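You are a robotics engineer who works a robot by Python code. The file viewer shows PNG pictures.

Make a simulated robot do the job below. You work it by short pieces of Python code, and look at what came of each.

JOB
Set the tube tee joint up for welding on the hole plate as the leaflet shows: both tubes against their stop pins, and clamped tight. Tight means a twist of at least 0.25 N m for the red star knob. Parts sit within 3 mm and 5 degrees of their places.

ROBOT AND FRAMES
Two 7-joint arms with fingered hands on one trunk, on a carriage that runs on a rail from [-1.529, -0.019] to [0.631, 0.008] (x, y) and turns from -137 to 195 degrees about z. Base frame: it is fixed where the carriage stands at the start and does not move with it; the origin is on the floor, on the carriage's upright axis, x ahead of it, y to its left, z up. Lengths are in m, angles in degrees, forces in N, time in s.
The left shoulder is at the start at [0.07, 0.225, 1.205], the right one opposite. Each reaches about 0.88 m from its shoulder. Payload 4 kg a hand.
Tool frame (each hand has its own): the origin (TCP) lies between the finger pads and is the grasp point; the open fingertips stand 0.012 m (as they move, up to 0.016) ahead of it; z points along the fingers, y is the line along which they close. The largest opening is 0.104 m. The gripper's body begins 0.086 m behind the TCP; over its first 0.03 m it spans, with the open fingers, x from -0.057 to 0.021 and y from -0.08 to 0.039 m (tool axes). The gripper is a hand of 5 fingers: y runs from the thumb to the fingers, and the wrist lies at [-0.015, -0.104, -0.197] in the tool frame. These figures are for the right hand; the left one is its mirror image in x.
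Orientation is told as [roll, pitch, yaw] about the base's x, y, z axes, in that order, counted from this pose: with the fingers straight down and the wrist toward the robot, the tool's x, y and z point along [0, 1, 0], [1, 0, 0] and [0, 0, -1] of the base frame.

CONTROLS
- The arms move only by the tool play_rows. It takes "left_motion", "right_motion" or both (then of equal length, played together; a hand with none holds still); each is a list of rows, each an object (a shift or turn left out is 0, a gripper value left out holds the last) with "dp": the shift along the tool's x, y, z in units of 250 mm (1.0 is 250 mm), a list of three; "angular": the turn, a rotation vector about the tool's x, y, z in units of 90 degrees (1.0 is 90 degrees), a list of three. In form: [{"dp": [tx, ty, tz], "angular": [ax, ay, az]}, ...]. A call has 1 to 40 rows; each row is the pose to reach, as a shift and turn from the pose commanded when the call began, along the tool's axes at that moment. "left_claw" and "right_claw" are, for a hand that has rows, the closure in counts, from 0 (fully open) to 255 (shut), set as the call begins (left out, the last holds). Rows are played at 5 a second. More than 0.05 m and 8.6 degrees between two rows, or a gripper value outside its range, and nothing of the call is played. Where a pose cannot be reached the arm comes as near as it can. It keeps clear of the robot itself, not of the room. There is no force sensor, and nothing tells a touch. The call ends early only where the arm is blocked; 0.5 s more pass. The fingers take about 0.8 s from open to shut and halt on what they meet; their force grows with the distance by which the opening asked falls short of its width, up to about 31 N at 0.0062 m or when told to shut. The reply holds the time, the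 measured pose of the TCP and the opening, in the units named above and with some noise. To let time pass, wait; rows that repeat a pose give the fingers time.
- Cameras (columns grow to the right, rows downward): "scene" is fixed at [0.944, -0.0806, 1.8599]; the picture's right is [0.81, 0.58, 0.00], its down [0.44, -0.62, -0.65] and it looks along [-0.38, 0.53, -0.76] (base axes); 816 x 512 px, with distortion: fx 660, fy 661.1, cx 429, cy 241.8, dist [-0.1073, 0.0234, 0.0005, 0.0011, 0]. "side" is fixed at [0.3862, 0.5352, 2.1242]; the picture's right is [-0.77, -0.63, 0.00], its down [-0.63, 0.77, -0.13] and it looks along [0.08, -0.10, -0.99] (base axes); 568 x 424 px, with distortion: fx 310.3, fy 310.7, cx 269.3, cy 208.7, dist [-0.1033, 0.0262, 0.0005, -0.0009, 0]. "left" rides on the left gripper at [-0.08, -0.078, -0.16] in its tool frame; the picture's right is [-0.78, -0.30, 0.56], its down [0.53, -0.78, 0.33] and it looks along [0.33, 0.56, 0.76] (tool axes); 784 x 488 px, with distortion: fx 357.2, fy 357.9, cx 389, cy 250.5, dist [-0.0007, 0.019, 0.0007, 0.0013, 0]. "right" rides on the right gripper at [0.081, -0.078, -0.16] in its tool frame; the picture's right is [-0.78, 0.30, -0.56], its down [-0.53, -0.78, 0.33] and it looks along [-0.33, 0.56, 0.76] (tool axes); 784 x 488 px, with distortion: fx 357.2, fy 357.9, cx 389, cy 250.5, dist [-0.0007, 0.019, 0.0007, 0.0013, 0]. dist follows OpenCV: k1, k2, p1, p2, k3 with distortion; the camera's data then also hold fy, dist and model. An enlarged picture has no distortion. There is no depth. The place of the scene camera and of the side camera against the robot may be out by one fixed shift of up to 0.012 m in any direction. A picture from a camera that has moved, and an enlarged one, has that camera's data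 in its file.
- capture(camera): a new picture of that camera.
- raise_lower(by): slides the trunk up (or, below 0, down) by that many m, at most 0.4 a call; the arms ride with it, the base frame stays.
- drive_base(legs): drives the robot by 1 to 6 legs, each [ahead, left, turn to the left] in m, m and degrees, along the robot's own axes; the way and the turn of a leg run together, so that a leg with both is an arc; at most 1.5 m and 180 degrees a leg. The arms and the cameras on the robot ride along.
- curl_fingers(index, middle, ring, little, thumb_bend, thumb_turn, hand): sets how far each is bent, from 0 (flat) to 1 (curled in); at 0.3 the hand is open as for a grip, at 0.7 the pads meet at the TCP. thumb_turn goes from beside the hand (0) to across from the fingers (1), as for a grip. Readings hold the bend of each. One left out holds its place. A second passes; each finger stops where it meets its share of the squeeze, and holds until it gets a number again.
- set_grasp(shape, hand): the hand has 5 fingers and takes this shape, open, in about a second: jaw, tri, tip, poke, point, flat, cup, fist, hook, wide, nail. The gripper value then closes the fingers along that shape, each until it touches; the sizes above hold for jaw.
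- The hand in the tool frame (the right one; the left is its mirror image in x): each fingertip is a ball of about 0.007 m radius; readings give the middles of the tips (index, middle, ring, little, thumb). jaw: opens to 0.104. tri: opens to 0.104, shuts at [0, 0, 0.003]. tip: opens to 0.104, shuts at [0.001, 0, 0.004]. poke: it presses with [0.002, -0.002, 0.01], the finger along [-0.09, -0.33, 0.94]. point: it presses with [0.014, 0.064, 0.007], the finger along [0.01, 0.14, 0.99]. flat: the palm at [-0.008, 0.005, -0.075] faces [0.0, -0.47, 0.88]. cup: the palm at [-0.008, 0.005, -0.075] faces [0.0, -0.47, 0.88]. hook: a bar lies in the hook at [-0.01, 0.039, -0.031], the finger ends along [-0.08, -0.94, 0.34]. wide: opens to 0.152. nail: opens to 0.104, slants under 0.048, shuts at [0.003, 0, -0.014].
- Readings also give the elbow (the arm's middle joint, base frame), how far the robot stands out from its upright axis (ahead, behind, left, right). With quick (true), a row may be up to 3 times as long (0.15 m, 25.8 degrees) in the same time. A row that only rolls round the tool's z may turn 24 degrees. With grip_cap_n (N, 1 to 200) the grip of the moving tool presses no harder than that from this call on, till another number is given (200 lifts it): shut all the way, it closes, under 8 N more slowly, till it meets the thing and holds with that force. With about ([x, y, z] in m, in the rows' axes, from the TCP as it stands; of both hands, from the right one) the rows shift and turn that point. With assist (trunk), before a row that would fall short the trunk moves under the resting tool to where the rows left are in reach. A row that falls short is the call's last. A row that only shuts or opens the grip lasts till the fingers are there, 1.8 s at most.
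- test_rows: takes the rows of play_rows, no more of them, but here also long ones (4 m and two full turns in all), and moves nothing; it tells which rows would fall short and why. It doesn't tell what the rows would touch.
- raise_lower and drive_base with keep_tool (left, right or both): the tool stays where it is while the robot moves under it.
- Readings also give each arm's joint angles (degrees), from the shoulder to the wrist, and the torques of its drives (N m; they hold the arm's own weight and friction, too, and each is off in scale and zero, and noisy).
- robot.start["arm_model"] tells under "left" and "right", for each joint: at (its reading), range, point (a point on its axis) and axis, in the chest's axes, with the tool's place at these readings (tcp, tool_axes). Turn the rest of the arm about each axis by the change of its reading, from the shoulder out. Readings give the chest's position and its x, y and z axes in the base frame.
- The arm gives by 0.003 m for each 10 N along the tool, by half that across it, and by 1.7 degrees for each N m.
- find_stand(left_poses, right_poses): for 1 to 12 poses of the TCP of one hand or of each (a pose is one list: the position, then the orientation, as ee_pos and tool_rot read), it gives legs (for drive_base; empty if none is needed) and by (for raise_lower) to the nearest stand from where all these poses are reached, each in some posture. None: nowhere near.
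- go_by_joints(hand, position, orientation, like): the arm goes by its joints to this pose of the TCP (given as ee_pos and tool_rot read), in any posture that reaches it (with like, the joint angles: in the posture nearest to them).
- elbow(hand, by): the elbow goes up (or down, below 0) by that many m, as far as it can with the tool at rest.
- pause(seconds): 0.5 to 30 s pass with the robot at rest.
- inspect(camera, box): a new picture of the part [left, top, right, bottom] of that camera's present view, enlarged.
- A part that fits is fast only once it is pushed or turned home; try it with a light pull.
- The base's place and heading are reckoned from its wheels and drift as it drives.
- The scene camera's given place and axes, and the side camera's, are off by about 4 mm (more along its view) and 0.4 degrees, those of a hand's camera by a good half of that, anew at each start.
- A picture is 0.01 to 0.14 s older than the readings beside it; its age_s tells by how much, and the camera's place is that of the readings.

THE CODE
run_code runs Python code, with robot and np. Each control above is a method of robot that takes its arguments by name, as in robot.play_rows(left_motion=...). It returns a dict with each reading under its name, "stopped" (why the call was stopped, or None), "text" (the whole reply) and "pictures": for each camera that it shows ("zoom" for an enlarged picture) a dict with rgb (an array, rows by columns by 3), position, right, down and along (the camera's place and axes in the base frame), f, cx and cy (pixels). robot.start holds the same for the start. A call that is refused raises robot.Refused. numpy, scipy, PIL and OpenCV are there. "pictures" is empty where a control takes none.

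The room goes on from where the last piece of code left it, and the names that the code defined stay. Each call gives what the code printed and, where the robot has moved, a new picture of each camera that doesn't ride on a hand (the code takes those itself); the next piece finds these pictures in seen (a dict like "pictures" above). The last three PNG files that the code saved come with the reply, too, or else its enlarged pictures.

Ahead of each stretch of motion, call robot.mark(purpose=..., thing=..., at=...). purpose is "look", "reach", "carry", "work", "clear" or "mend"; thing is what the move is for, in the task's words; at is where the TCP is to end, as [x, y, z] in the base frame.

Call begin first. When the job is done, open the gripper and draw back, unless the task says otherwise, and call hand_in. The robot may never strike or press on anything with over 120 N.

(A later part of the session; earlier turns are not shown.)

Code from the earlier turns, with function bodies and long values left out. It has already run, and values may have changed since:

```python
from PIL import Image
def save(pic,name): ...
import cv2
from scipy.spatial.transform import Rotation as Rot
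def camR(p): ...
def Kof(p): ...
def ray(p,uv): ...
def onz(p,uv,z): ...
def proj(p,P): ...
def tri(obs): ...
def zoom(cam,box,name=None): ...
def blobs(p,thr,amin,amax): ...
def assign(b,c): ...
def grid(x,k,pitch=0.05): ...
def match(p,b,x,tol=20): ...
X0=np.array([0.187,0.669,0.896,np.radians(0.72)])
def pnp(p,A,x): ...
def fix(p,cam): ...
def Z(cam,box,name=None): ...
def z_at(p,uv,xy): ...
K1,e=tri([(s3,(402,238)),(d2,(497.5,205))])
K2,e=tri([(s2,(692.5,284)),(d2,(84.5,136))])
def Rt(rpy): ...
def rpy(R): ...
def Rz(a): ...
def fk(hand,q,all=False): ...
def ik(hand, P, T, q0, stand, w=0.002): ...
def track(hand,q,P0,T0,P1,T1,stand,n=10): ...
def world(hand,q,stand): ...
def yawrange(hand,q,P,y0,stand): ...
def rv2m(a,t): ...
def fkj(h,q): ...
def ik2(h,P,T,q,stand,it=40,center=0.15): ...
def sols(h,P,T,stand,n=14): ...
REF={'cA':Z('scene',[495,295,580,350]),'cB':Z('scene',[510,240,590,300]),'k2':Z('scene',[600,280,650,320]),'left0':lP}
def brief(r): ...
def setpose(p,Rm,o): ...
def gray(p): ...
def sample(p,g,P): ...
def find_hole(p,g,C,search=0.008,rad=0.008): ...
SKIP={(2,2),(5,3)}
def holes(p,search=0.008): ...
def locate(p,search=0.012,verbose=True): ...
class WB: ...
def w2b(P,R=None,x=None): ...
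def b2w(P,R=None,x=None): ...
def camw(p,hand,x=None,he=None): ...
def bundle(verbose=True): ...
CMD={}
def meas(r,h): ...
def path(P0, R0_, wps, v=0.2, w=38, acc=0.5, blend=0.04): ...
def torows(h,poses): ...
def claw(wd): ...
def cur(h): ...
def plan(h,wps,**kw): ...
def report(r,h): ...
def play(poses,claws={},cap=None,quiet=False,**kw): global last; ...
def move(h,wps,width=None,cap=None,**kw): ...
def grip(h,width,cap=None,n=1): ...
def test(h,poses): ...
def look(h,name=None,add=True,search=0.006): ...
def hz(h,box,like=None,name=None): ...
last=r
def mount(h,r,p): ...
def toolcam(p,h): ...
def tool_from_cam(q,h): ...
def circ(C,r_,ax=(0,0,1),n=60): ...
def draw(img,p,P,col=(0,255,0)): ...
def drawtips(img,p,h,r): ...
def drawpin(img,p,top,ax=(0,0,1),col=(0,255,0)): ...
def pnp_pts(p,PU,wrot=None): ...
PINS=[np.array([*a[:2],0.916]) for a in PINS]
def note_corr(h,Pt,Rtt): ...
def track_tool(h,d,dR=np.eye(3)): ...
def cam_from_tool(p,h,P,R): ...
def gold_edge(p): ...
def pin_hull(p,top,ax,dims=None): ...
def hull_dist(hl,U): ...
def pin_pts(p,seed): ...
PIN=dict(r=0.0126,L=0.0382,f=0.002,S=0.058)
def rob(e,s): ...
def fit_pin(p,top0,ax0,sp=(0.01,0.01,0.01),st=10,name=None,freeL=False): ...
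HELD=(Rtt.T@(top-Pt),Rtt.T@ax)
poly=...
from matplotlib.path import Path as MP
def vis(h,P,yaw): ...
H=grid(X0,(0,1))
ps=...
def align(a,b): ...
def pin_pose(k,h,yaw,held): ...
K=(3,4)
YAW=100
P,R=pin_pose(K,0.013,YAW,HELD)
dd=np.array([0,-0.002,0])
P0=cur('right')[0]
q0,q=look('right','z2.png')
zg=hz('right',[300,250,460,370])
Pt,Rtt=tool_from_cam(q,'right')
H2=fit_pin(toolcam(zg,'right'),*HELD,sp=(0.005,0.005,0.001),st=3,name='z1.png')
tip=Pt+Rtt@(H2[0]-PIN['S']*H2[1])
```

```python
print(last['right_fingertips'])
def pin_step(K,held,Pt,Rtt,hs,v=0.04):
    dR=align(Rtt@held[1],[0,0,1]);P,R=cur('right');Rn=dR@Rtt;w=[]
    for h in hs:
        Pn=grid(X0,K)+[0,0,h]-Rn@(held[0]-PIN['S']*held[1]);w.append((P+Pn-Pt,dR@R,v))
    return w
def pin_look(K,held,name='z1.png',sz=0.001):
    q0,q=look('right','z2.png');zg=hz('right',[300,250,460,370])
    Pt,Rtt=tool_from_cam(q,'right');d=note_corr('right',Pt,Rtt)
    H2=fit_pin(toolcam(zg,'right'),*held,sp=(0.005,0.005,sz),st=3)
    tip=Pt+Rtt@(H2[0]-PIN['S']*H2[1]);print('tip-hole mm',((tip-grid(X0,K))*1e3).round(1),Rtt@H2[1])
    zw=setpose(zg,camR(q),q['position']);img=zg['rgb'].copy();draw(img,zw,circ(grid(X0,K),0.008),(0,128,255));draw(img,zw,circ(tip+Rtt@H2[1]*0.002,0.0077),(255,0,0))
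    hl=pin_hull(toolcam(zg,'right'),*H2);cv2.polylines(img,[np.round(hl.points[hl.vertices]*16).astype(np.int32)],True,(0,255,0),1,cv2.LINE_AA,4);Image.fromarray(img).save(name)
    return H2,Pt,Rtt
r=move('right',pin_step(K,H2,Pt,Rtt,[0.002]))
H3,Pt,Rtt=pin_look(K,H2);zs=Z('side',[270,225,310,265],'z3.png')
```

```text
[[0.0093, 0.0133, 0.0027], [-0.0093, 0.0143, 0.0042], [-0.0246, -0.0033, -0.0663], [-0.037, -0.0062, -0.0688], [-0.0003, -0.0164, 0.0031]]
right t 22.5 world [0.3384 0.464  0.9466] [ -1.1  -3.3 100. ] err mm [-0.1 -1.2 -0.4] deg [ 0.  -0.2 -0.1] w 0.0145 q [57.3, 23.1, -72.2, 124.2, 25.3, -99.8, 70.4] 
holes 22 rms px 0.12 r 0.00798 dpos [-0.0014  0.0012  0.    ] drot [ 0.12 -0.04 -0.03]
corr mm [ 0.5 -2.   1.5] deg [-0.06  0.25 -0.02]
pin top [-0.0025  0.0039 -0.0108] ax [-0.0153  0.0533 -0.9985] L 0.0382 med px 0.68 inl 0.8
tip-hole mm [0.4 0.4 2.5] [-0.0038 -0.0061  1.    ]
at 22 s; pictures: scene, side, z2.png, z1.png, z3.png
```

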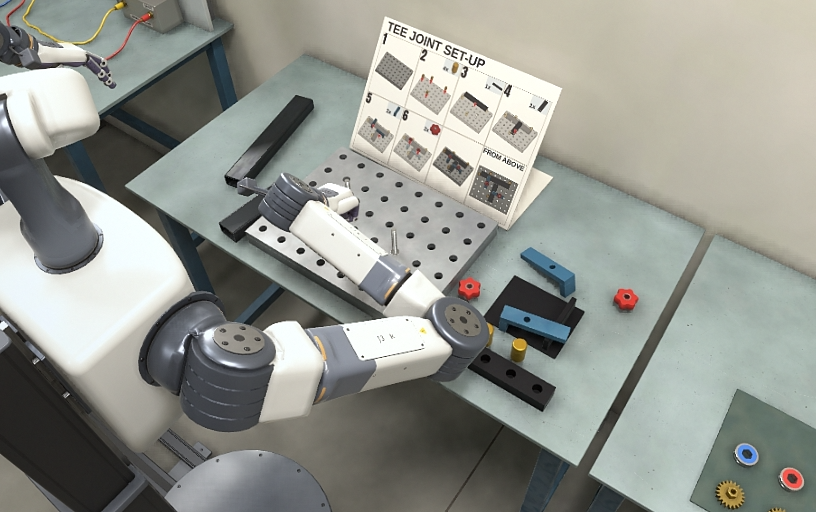

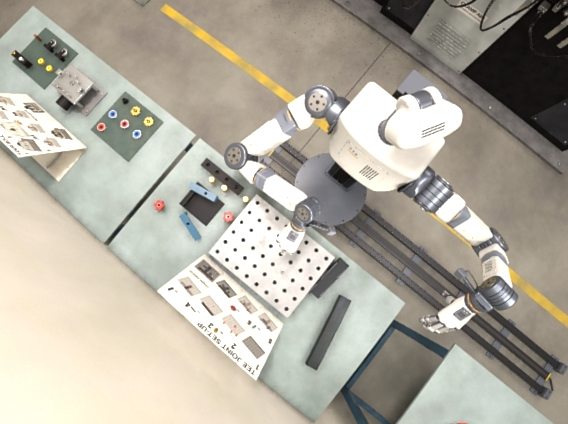

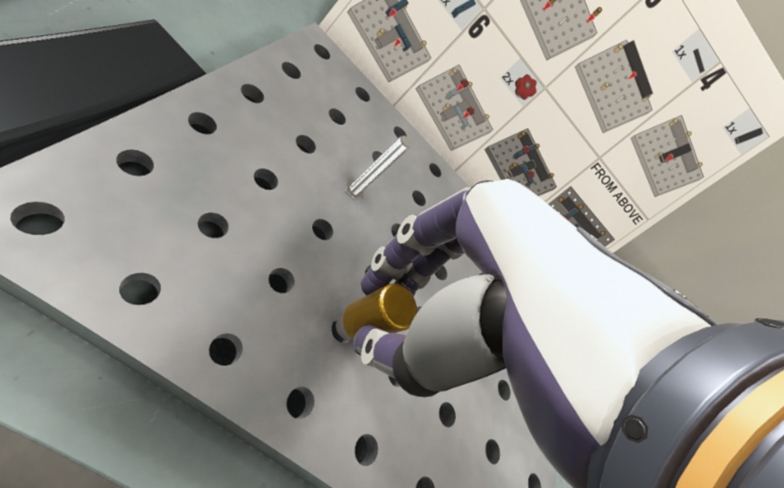

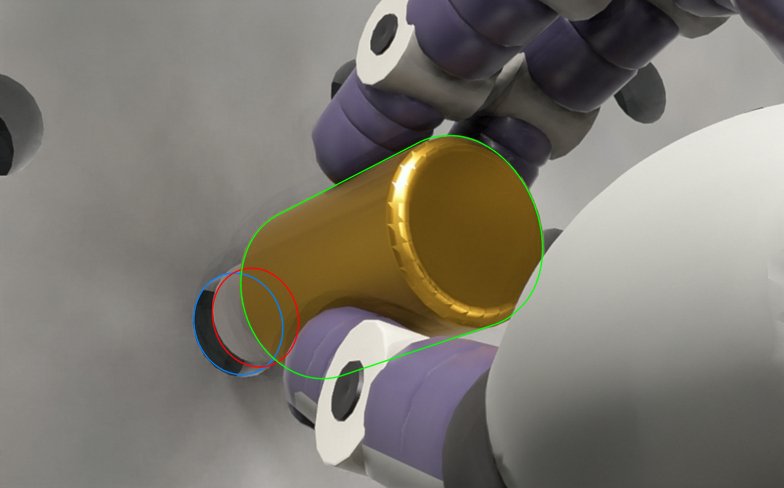

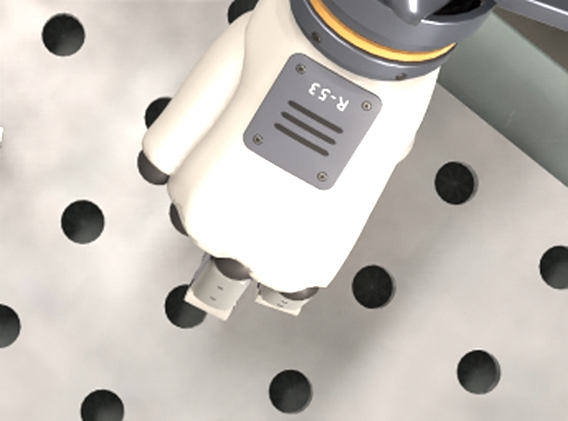

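```python
r=move('right',pin_step(K,H3,Pt,Rtt,[-0.001,-0.0185],0.03))
H4,Pt,Rtt=pin_look(K,H3,sz=0.004);print(r['right_fingertips'],r['right_joint torques'])
```

```text
right t 23.6 world [0.3393 0.4642 0.926 ] [ -0.6  -2.9 100. ] err mm [ 1.1 -0.9  0. ] deg [-0.1  0.  -0. ] w 0.0145 q [55.1, 23.8, -73.6, 123.1, 22.9, -96.9, 70.6] 
holes 21 rms px 0.11 r 0.00799 dpos [-0.0008  0.0027 -0.0011] drot [ 0.08 -0.03 -0.01]
corr mm [ 0.3 -2.1  1.9] deg [-0.05  0.06 -0.03]
pin top [-0.0027  0.0041 -0.0103] ax [-0.0185  0.0552 -0.9983] L 0.0382 med px 0.51 inl 0.86
tip-hole mm [  0.1   0.2 -19.4] [0.0061 0.0024 1.    ]
[[0.0093, 0.0133, 0.0027], [-0.0078, 0.0153, 0.004], [-0.0246, -0.0033, -0.0663], [-0.037, -0.0062, -0.0688], [0.0002, -0.0162, 0.0029]] [15.26, -0.38, 4.13, 0.93, -1.0, 0.25, -0.22]
at 24 s; pictures: scene, side, z2.png, z1.png
```

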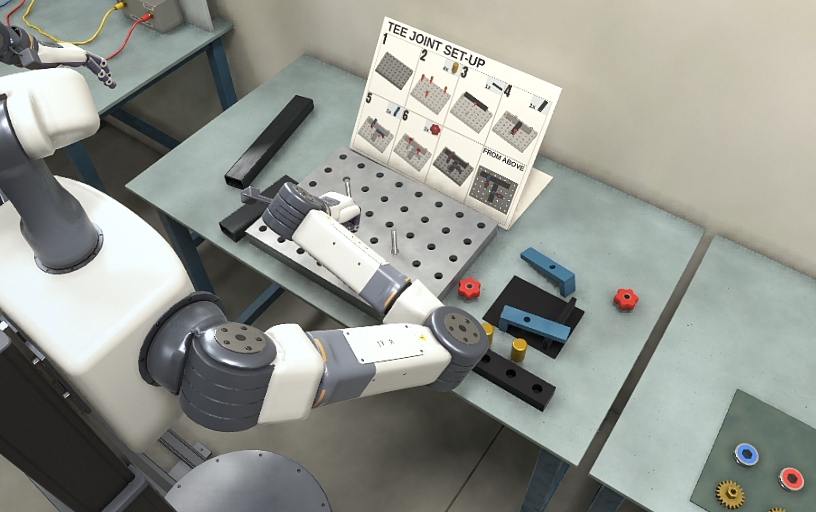

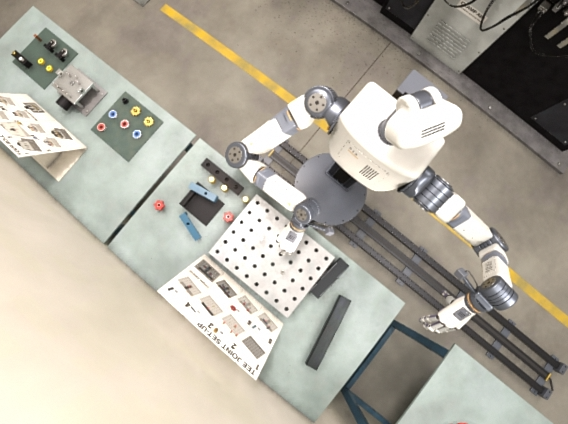

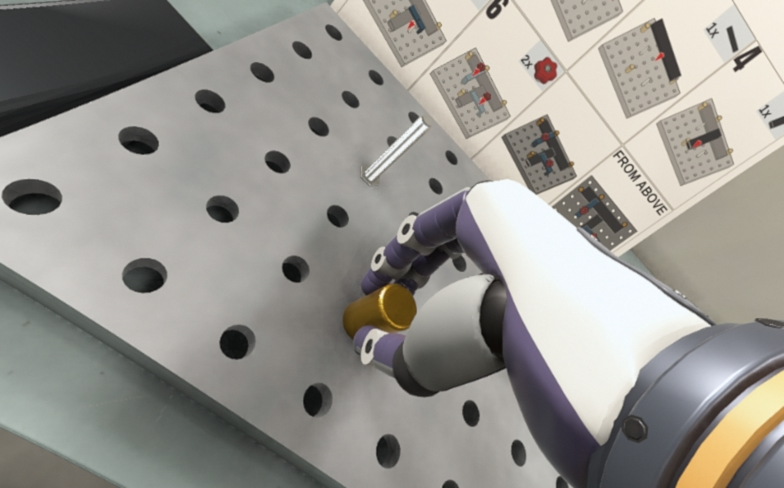

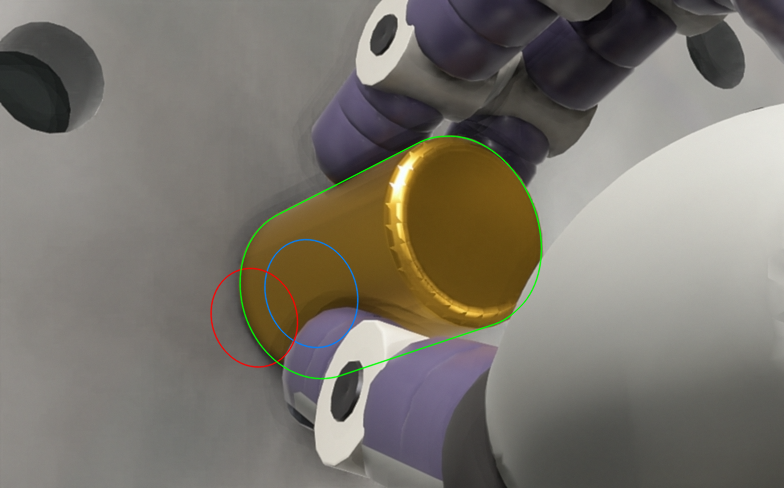

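```python
PINS[2]=np.array([0.7408,0.4714,0.916]);PINS[1]=np.array([0.6783,0.4648,0.916])
def release_go(h,wps,width,hold=2,**kw):
    return play({h:[CMD[h]]*hold+plan(h,wps,**kw)},{h:claw(width)})
def pin_hover_look(i,dz=0.001):
    q0,q=look('right','z2.png')
    P,R=cur('right');Pt=P-[0,0,dz];zg=hz('right',[280,270,440,390]);zt=cam_from_tool(zg,'right',Pt,R)
    top,ax=fit_pin(zt,PINS[i]+[0,-0.003,0],[0,0,1.],sp=(0.008,0.008,0.0008),st=0.2,name='z1.png')
    Pt=Pt-(top-PINS[i]);return note_corr('right',Pt,R)
P0,Rc=cur('right');G=np.array([*PINS[2][:2],0.945])+[0.0005,-0.004,0.001]
robot.mark(purpose='reach',thing='stop pin',at=w2b([*PINS[2][:2],0.904]).tolist())
r=release_go('right',[(P0+[0,0,0.075],Rc,0.15),([0.43,0.46,1.005],98),(G+[0,0,0.06],90),(G,90,0.12)],0.044,blend=0.05)
d=pin_hover_look(2)
zs=Z('scene',[325,215,385,275],'z3.png');fit_pin(zs,grid(X0,(3,4))+[0,0,0.039],[0,0,1.],sp=(0.0002,0.0002,0.01),st=0.3)
```

```text
right t 29.0 world [0.7406 0.4671 0.9459] [ 0.2  0.1 90.2] err mm [-0.7 -0.3 -0.1] deg [-0.1  0.2  0.2] w 0.0442 q [34.7, 91.1, -47.6, 121.0, 60.0, -47.4, 41.1] 
too few holes 2
pin top [0.7422 0.4685 0.916 ] ax [0.0015 0.0015 1.    ] L 0.0382 med px 0.47 inl 0.86
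corr mm [ 1.4 -2.9  1. ] deg [0. 0. 0.]
pin top [0.3394 0.4708 0.9352] ax [0.0006 0.0005 1.    ] L 0.0382 med px 0.94 inl 0.62
at 29 s; pictures: scene, side, z2.png, z1.png, z3.png
```

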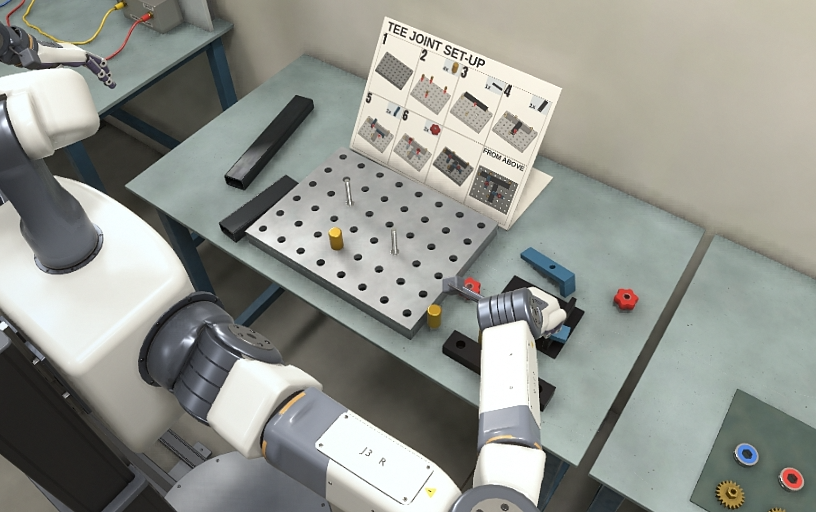

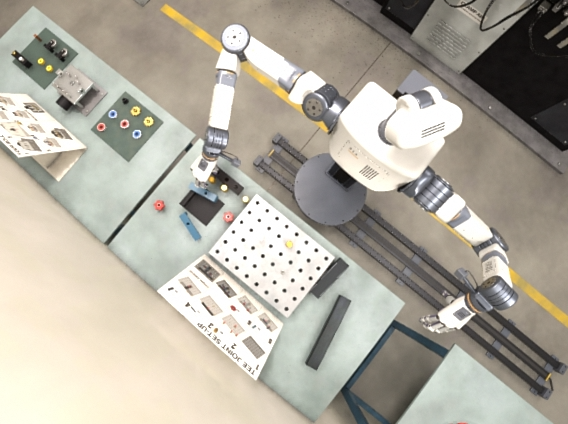

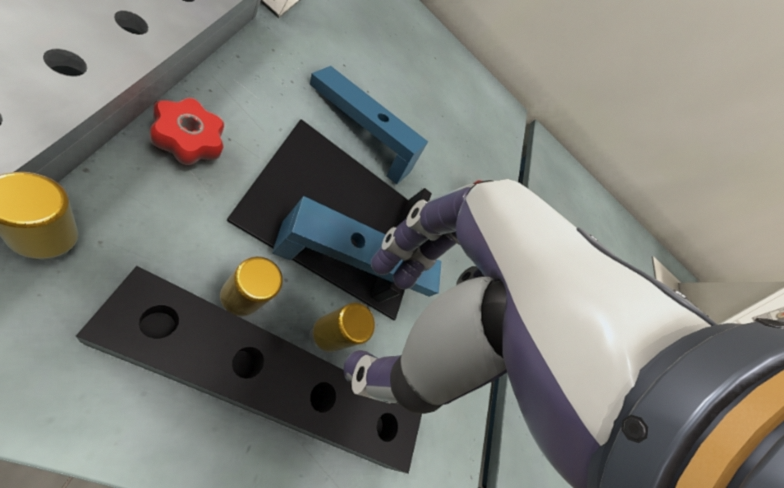

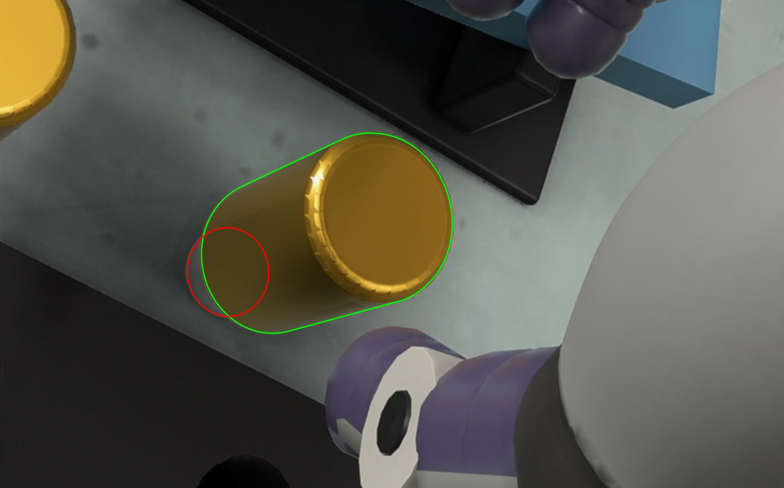

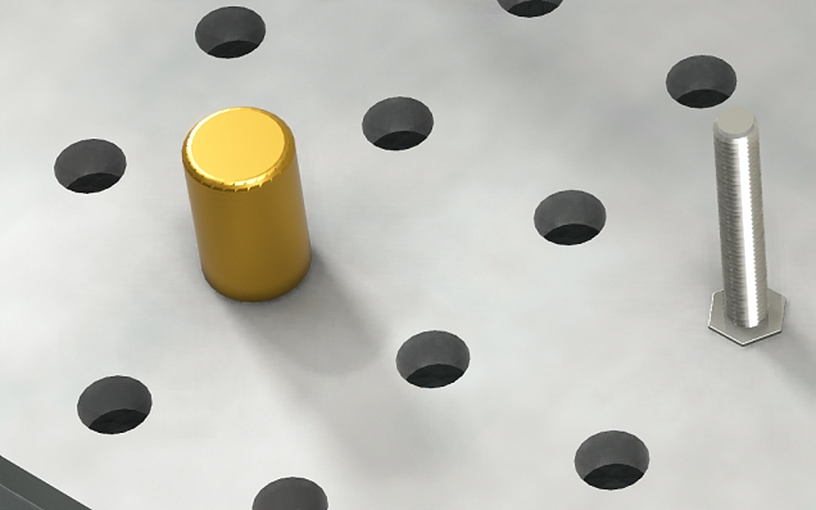

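```python
def pin_grab(i,d,zg_=0.9045,yaw=90):
    R=Rt([0,0,yaw]);G=np.array([*PINS[i][:2],zg_])-R@[-0.0012,0.0015,0]
    move('right',[(G+d+[0,0,0.02],yaw,0.1),(G+d,yaw,0.08)])
    r=grip('right',0.0,cap=20);print(r['right_fingertips'])
    zg=hz('right',[300,250,460,370]);save(robot.capture(camera='right')['pictures']['right'],'z2.png')
    return fit_pin(toolcam(zg,'right'),[-0.002,0.002,zg_-0.916],[0,0,-1.],sp=(0.005,0.005,0.001),st=3,name='z1.png')
HELD=pin_grab(2,d)
```

```text
right t 30.2 world [0.7399 0.4665 0.9091] [ 0.  -0.3 90.2] err mm [-1.  -0.5  3.6] deg [0.3 0.  0.2] w 0.0442 q [31.4, 88.9, -50.4, 119.3, 52.9, -43.6, 44.9] 
right t 31.8 world [0.7401 0.4648 0.9074] [ 0.2  0.1 90.3] err mm [-0.8 -2.2  1.9] deg [-0.1  0.2  0.3] w 0.0143 q [31.4, 88.7, -50.4, 119.3, 53.2, -43.8, 44.7] 
[[0.0092, 0.0126, 0.005], [-0.0088, 0.0139, 0.0043], [-0.0245, -0.0068, -0.0576], [-0.0375, -0.008, -0.064], [-0.0002, -0.0185, 0.0031]]
pin top [-0.0019  0.001  -0.011 ] ax [-0.003   0.0257 -0.9997] L 0.0382 med px 0.48 inl 0.81
at 32 s; pictures: scene, side, z2.png, z1.png
```

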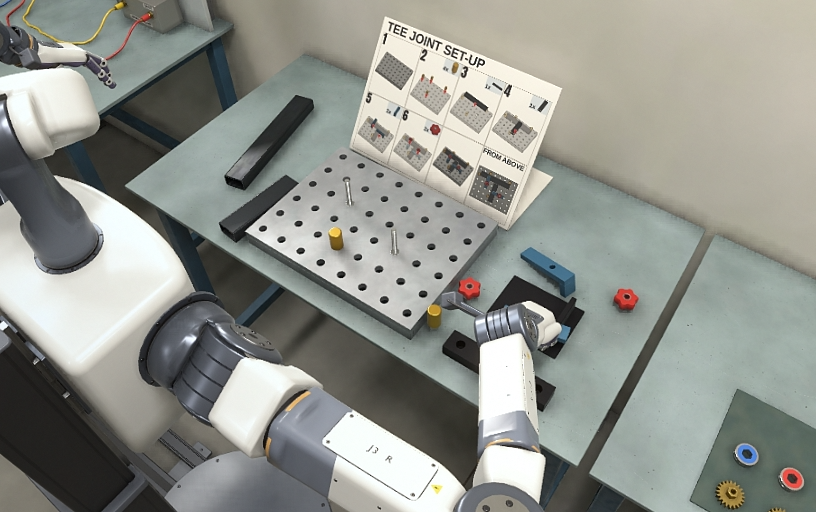

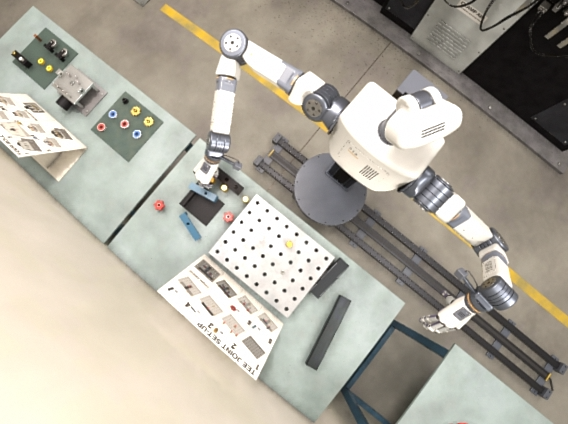

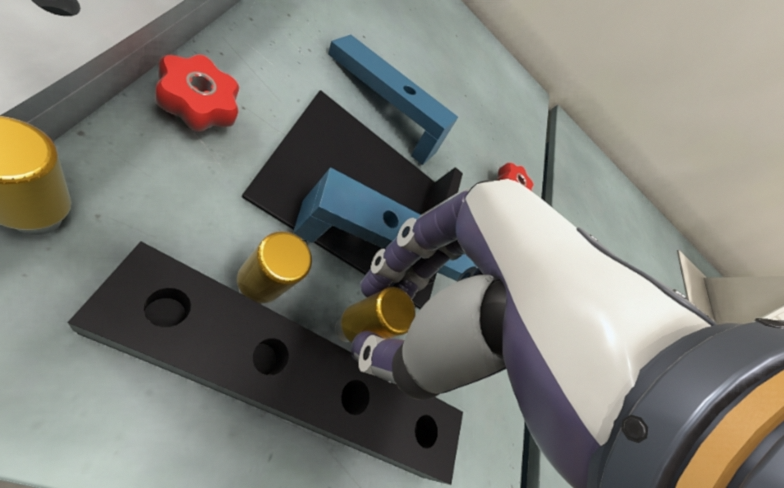

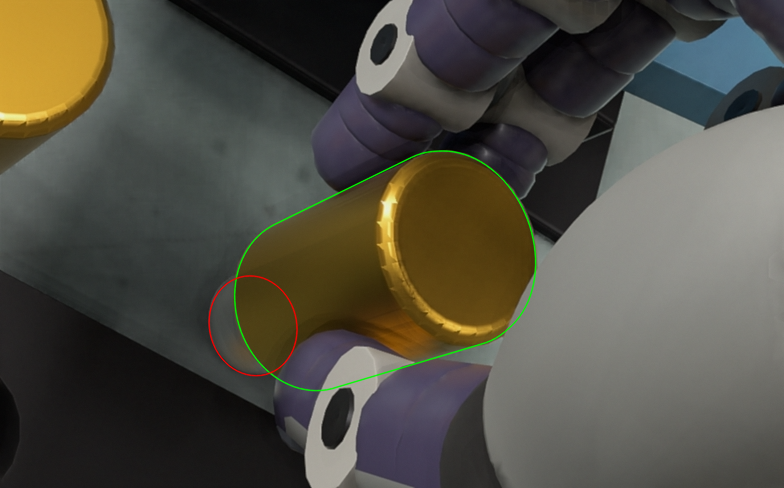

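```python
q0,_=look('right')
q=pnp_pts(q0,[(PINS[1],(286,258)),(K2,(521,180)),(K1,(201,83)),([0.7004,0.666,0.8921],(409.5,90.5)),([0.8005,0.4313,0.887],(426,431)),([0.7504,0.4307,0.887],(355.5,397)),([0.7003,0.430,0.887],(270,356.5)),([0.6503,0.4294,0.887],(167,307))])
print('clampA hole now',onz(q,(390.5,218.5),0.9055),'was .7229 .5281; corner',onz(q,(331,169),0.9055),'was .6765 .5318')
Pt,Rtt=tool_from_cam(q,'right');d=note_corr('right',Pt,Rtt);print(Pt)
zg=hz('right',[300,250,460,370])
HELD=fit_pin(toolcam(zg,'right'),[-0.002,0.002,Pt[2]-0.916],[0,0,-1.],sp=(0.005,0.005,0.0005),st=3)
```

```text
too few holes 0
pnp res [-1.2 -1.5 -0.4 -0.2  0.7 -0.1 -0.1 -0.4 -0.4  0.5 -0.3  0.4  0.8  0.5  0.8  0.7] dpos [-0.0022  0.0041  0.0003] drot [ 0.17 -0.31  0.24]
clampA hole now [0.7231 0.5291 0.9055] was .7229 .5281; corner [0.6772 0.5325 0.9055] was .6765 .5318
corr mm [ 1.9 -3.6 -1.4] deg [ 0.23  0.35 -0.24]
[0.7391 0.4706 0.9069]
pin top [-0.003   0.0021 -0.0095] ax [-0.0178  0.0423 -0.9989] L 0.0382 med px 0.6 inl 0.76
at 32 s; pictures: 099_zoom.png
```

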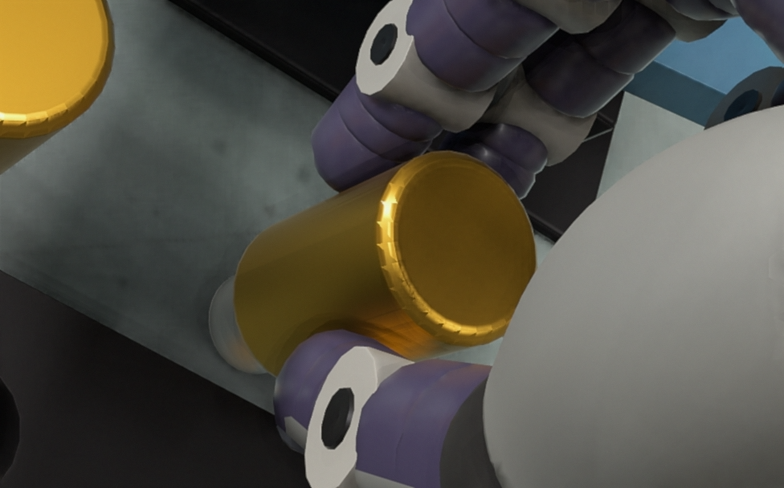

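```python
K=(0,1);P,R=pin_pose(K,0.012,130,HELD);dd=np.array([0.001,-0.001,0.002]);P0=cur('right')[0]
robot.mark(purpose='carry',thing='stop pin',at=w2b(P-[0,0,0.03]).tolist())
r=move('right',[(P0+[0,0,0.095],90,0.15),([0.65,0.49,1.035],94),([0.24,0.605,1.035],R),(P+dd+[0,0,0.04],R),(P+dd,R,0.1)],blend=0.06)
H2,Pt,Rtt=pin_look(K,HELD)
```

```text
right t 37.0 world [0.187  0.614  0.9598] [ -0.9  -2.6 130.1] err mm [-0.6 -0.9  1.4] deg [0.  0.2 0. ] w 0.0118 q [67.2, 0.7, -67.1, 75.4, 43.1, -68.5, 26.2] 
holes 5 rms px 0.14 r 0.00796 dpos [-0.0019 -0.0004 -0.0018] drot [ 0.44 -0.35  0.02]
corr mm [ 1.  -0.2  0.2] deg [-0.49  0.22 -0.09]
pin top [-0.0035  0.0021 -0.0101] ax [-0.0004  0.0423 -0.9991] L 0.0382 med px 0.61 inl 0.86
tip-hole mm [ 1.3  0.6 14.5] [-0.0171 -0.0197  0.9997]
at 37 s; pictures: scene, side, z2.png, z1.png
```

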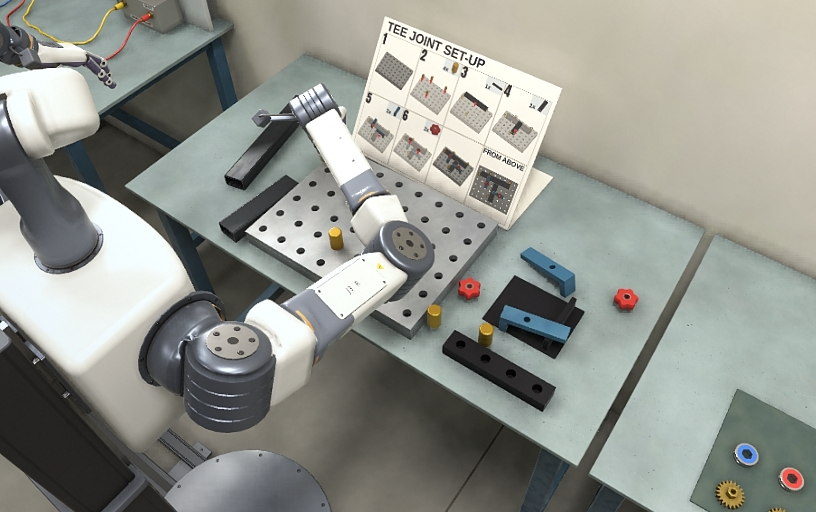

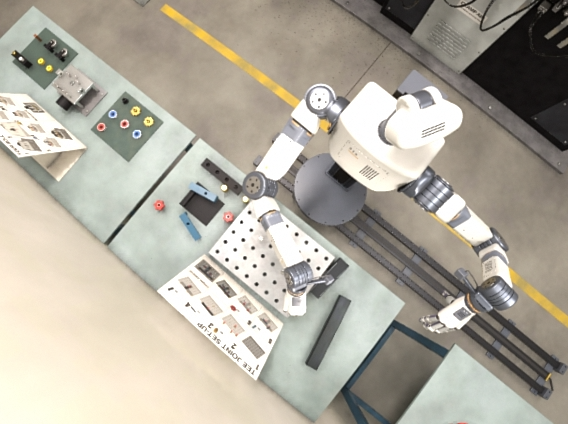

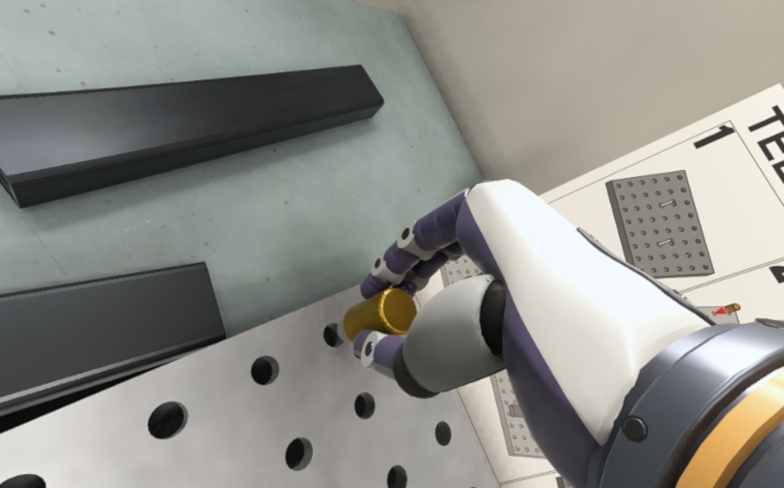

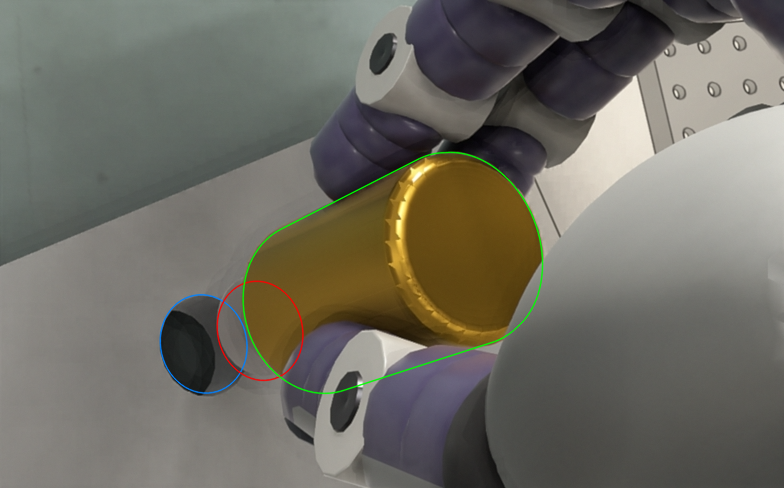

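```python
print(last['right_fingertips'])
def pin_step(K,held,Pt,Rtt,hs,v=0.04,g=0.5):
    dR=Rot.from_rotvec(Rot.from_matrix(align(Rtt@held[1],[0,0,1])).as_rotvec()*g).as_matrix();P,R=cur('right');Rn=dR@Rtt;w=[]
    for h in hs:
        Pn=grid(X0,K)+[0,0,h]-Rn@(held[0]-PIN['S']*held[1]);w.append((P+Pn-Pt,dR@R,v))
    return w
def pin_insert(K,H2,Pt,Rtt):
    move('right',pin_step(K,H2,Pt,Rtt,[0.002]))
    H3,Pt,Rtt=pin_look(K,H2,'z3.png')
    e=(Pt+Rtt@(H3[0]-PIN['S']*H3[1])-grid(X0,K))
    if np.hypot(*e[:2])>0.0015:print('not centred');return H3,Pt,Rtt
    r=move('right',pin_step(K,H3,Pt,Rtt,[-0.001,-0.0185],0.03,g=0))
    print(r['right_fingertips']);return pin_look(K,H3,sz=0.004)
H4,Pt,Rtt=pin_insert(K,H2,Pt,Rtt)
```

```text
[[0.0088, 0.0107, 0.0042], [-0.0075, 0.0142, 0.0037], [-0.0259, -0.0032, -0.0655], [-0.0381, -0.0062, -0.0703], [-0.0002, -0.0185, 0.0031]]
right t 37.8 world [0.1875 0.6147 0.9457] [ -0.4  -2.5 130. ] err mm [ 0.8 -0.1 -0.2] deg [ 0.2  0.  -0. ] w 0.0118 q [65.9, 0.8, -67.3, 74.8, 42.7, -67.0, 26.0] 
holes 5 rms px 0.1 r 0.00802 dpos [-0.0011  0.0003 -0.0008] drot [ 0.3  -0.18 -0.02]
corr mm [-0.  -0.7  0.2] deg [-0.59  0.16 -0.08]
pin top [-0.0034  0.0019 -0.0103] ax [ 0.0006  0.0391 -0.9992] L 0.0382 med px 0.53 inl 0.86
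tip-hole mm [1.  0.5 2.2] [-0.0062 -0.0146  0.9999]
right t 38.9 world [0.187  0.6137 0.9253] [ -0.4  -2.5 130. ] err mm [ 1.4 -0.5  0. ] deg [ 0.2  0.  -0. ] w 0.0119 q [64.2, 0.6, -68.1, 73.5, 41.4, -65.0, 25.7] 
[[0.0094, 0.0117, 0.0041], [-0.0088, 0.0125, 0.004], [-0.0259, -0.0032, -0.0655], [-0.0381, -0.0062, -0.0703], [0.0009, -0.0178, 0.0029]]
holes 5 rms px 0.08 r 0.00802 dpos [-0.0018 -0.0011  0.0007] drot [ 0.25 -0.32 -0.06]
corr mm [-0.5 -1.8 -0.2] deg [-0.56  0.26 -0.08]
pin top [-0.003   0.0022 -0.0102] ax [ 0.0057  0.0476 -0.9988] L 0.0382 med px 0.51 inl 0.88
tip-hole mm [  0.6   0.9 -18.2] [-0.0174 -0.011   0.9998]
at 39 s; pictures: scene, side, z3.png, z2.png, z1.png
```

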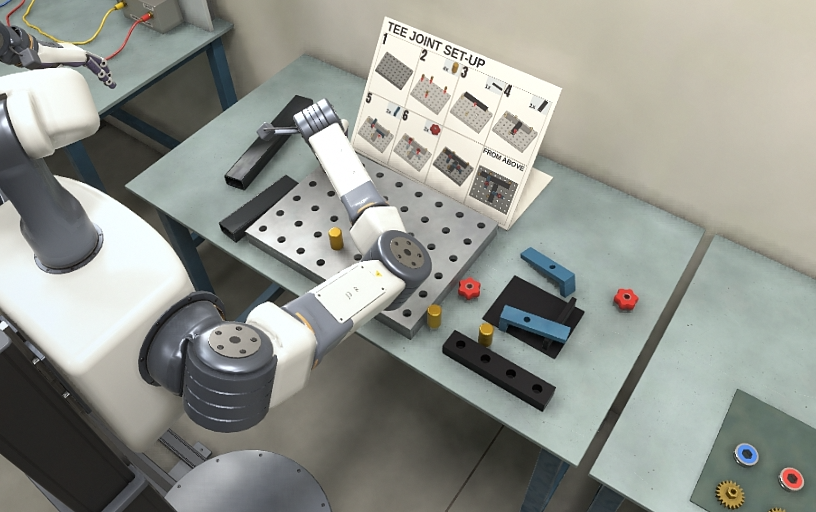

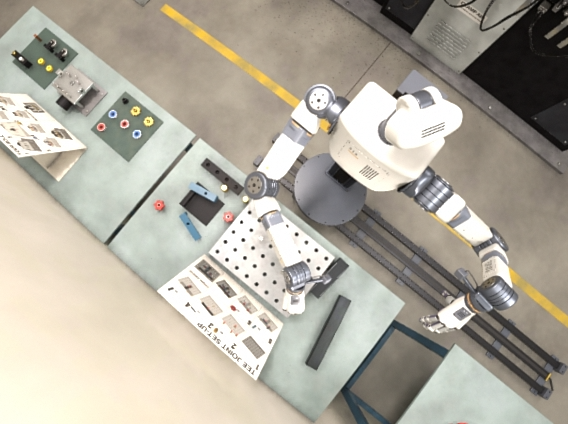

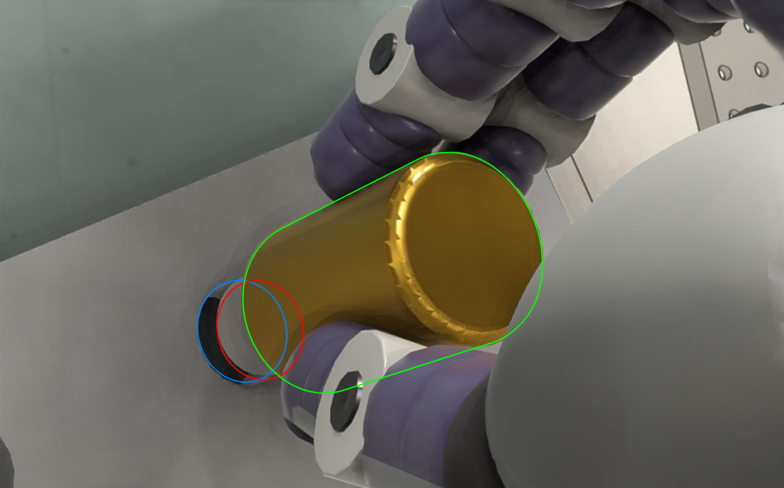

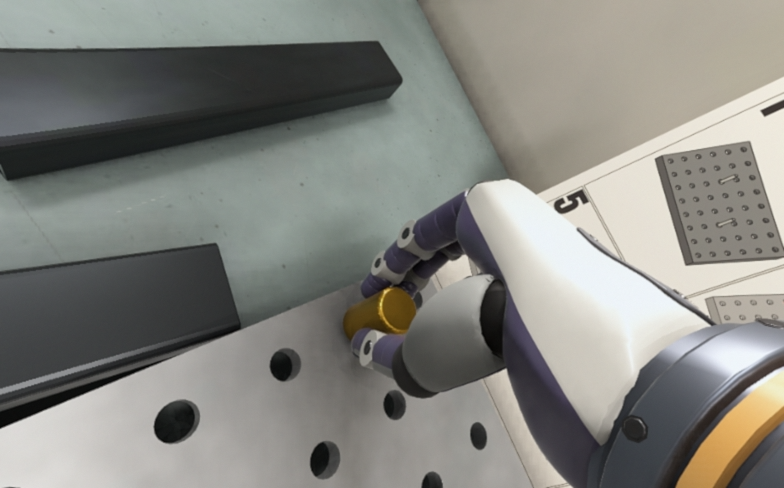

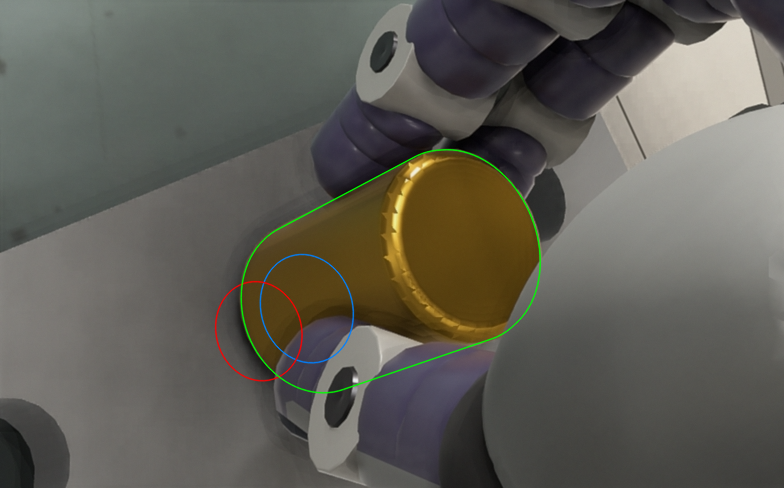

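```python
q0,qT=look('right',add=False);REF['tubes']=qT
P0,Rc=cur('right');G=np.array([*PINS[1][:2],0.945])+[0.0005,-0.004,0.0]
robot.mark(purpose='reach',thing='stop pin',at=w2b([*PINS[1][:2],0.904]).tolist())
r=release_go('right',[(P0+[0,0,0.08],Rc,0.15),([0.28,0.59,1.005],124),(G+[0,0,0.06],100),(G,100,0.12)],0.039,blend=0.05)
d=pin_hover_look(1,0.0)
zs=Z('scene',[300,130,360,190],'z3.png');fit_pin(zs,grid(X0,(0,1))+[0,0,0.039],[0,0,1.],sp=(0.0002,0.0002,0.01),st=0.3)
```

```text
holes 5 rms px 0.09 r 0.00803 dpos [-0.0019 -0.0011  0.0007] drot [ 0.25 -0.33 -0.06]
right t 44.5 world [0.6792 0.4598 0.9456] [-0.1 -0.1 99.9] err mm [ 0.4 -1.   0.6] deg [ 0.2 -0.  -0.1] w 0.0392 q [36.7, 86.2, -47.8, 126.6, 58.6, -51.3, 37.9] 
holes 10 rms px 0.05 r 0.008 dpos [-0.0015  0.0029  0.    ] drot [ 0.18  0.09 -0.06]
pin top [0.6806 0.4628 0.9159] ax [0.0013 0.001  1.    ] L 0.0382 med px 0.61 inl 0.76
corr mm [ 2.3 -2.  -0.1] deg [0. 0. 0.]
pin top [0.1875 0.6189 0.9349] ax [-0.0006  0.0018  1.    ] L 0.0382 med px 1.07 inl 0.61
at 45 s; pictures: scene, side, z2.png, z1.png, z3.png
```

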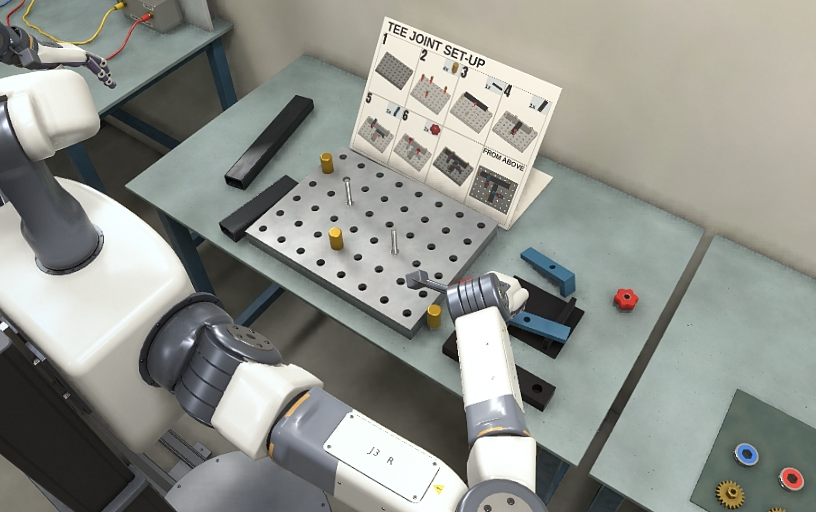

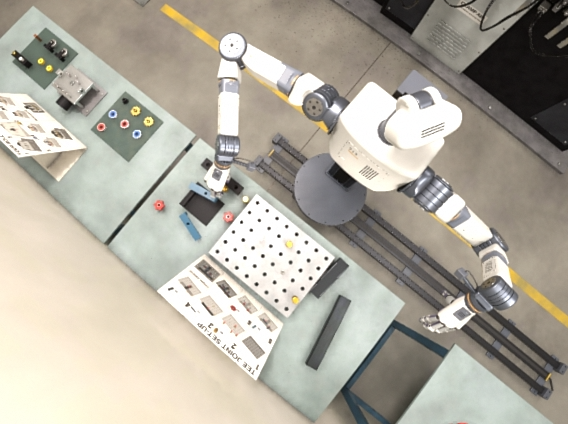

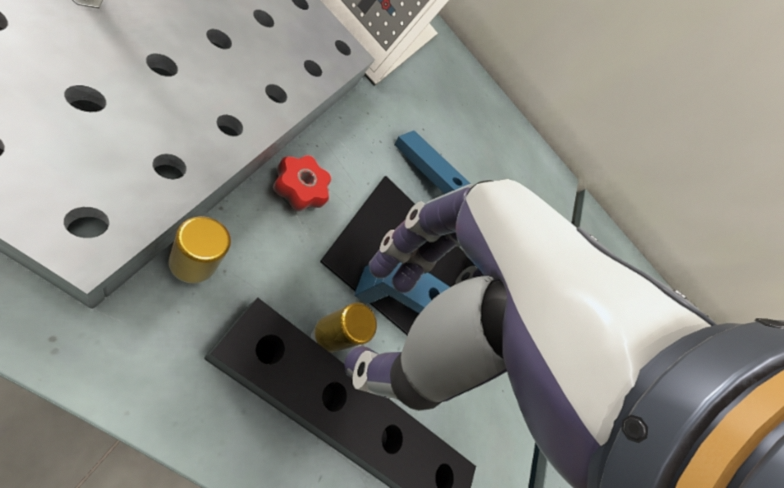

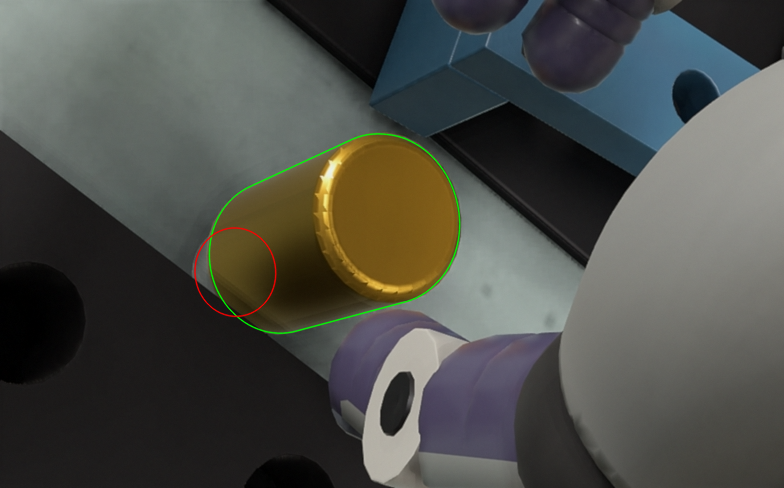

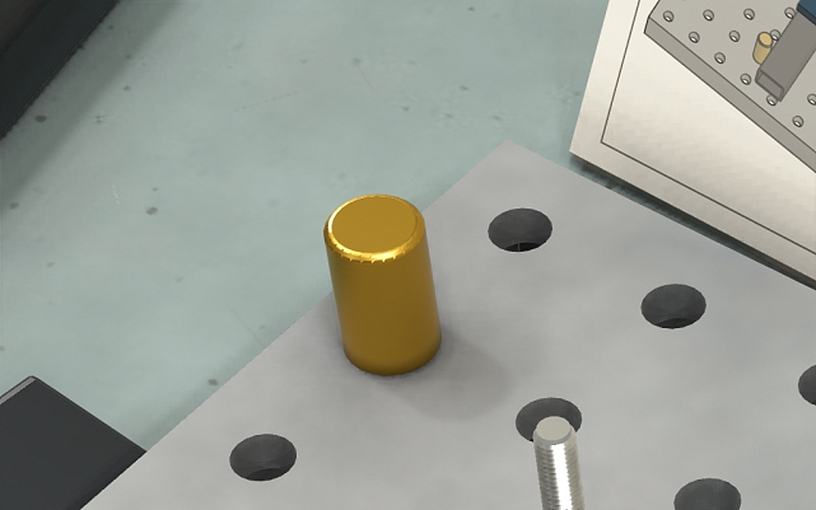

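```python
def pin_grab(i,d,zg_=0.9045,yaw=90,off=(0,0.001,0),cap=15):
    R=Rt([0,0,yaw]);G=np.array([*PINS[i][:2],zg_])-R@np.array(off)
    move('right',[(G+d+[0,0,0.022],yaw,0.1),(G+d,yaw,0.07)],blend=0.01)
    r=grip('right',0.0,cap=cap);print(r['right_fingertips'])
    q0,q=look('right','z2.png');zg=hz('right',[300,250,460,370])
    zt=zg_ if q is None else tool_from_cam(q,'right')[0][2];print('tcp z',zt)
    return fit_pin(toolcam(zg,'right'),[-0.001,0.002,zt-0.916],[0,0,-1.],sp=(0.005,0.005,0.0007),st=3,name='z1.png')
HELD=pin_grab(1,d,yaw=100)
ok=np.hypot(*HELD[0][:2])<0.006 and abs(HELD[1][2])>0.995 and last['right_width']>0.011
if ok:
    K=(2,0);P,R=pin_pose(K,0.011,125,HELD);dd=np.array([0.000,-0.001,0.0005]);P0=cur('right')[0]
    robot.mark(purpose='carry',thing='stop pin',at=w2b(P-[0,0,0.03]).tolist())
    r=move('right',[(P0+[0,0,0.095],100,0.15),([0.60,0.51,1.03],104),([0.33,0.65,1.03],R),(P+dd+[0,0,0.04],R),(P+dd,R,0.1)],blend=0.06)
    H2,Pt,Rtt=pin_look(K,HELD,'z3.png');print(r['right_fingertips'])
```

```text
right t 45.8 world [0.6814 0.4604 0.9093] [-0.3 -0.8 99.9] err mm [ 0.6 -1.4  4.9] deg [ 0.9 -0.1 -0.1] w 0.0383 q [32.8, 84.6, -50.4, 124.5, 51.6, -46.4, 40.5] 
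right t 47.2 world [0.6798 0.4596 0.9087] [ -0.3  -0.7 100. ] err mm [-1.  -2.2  4.3] deg [ 0.8 -0.1 -0. ] w 0.0167 q [32.8, 84.5, -50.4, 124.4, 51.7, -46.6, 40.3] 
[[0.0086, 0.0157, 0.0042], [-0.0091, 0.0147, 0.002], [-0.0246, -0.0068, -0.0587], [-0.0364, -0.0082, -0.0638], [-0.0003, -0.0171, 0.0027]]
holes 7 rms px 0.04 r 0.00803 dpos [-0.0007  0.0048 -0.0006] drot [ 0.13 -0.03 -0.02]
tcp z 0.9076258122900271
pin top [ 0.0007  0.004  -0.0087] ax [ 0.0083  0.0766 -0.997 ] L 0.0382 med px 0.58 inl 0.88
right t 51.2 world [0.2896 0.6653 0.9556] [  0.5  -4.2 125. ] err mm [ 0.2 -1.7 -1. ] deg [-0.1 -0.1  0.1] w 0.0162 q [65.0, 12.0, -61.4, 77.1, 46.4, -65.2, 20.4] 
holes 8 rms px 0.09 r 0.00804 dpos [-0.0007  0.0009  0.0021] drot [ 0.12 -0.16  0.09]
corr mm [-0.4 -0.7 -1.4] deg [-0.11  0.19  0.03]
pin top [ 0.0011  0.0045 -0.0086] ax [ 0.0132  0.0693 -0.9975] L 0.0382 med px 0.5 inl 0.86
tip-hole mm [-0.   0.5 12.9] [-0.0032 -0.0108  0.9999]
[[0.0086, 0.0157, 0.0042], [-0.0085, 0.0131, 0.0024], [-0.0249, -0.0047, -0.065], [-0.0367, -0.0067, -0.0713], [0.0001, -0.0161, 0.003]]
at 51 s; pictures: scene, side, z1.png, z2.png, z3.png
```

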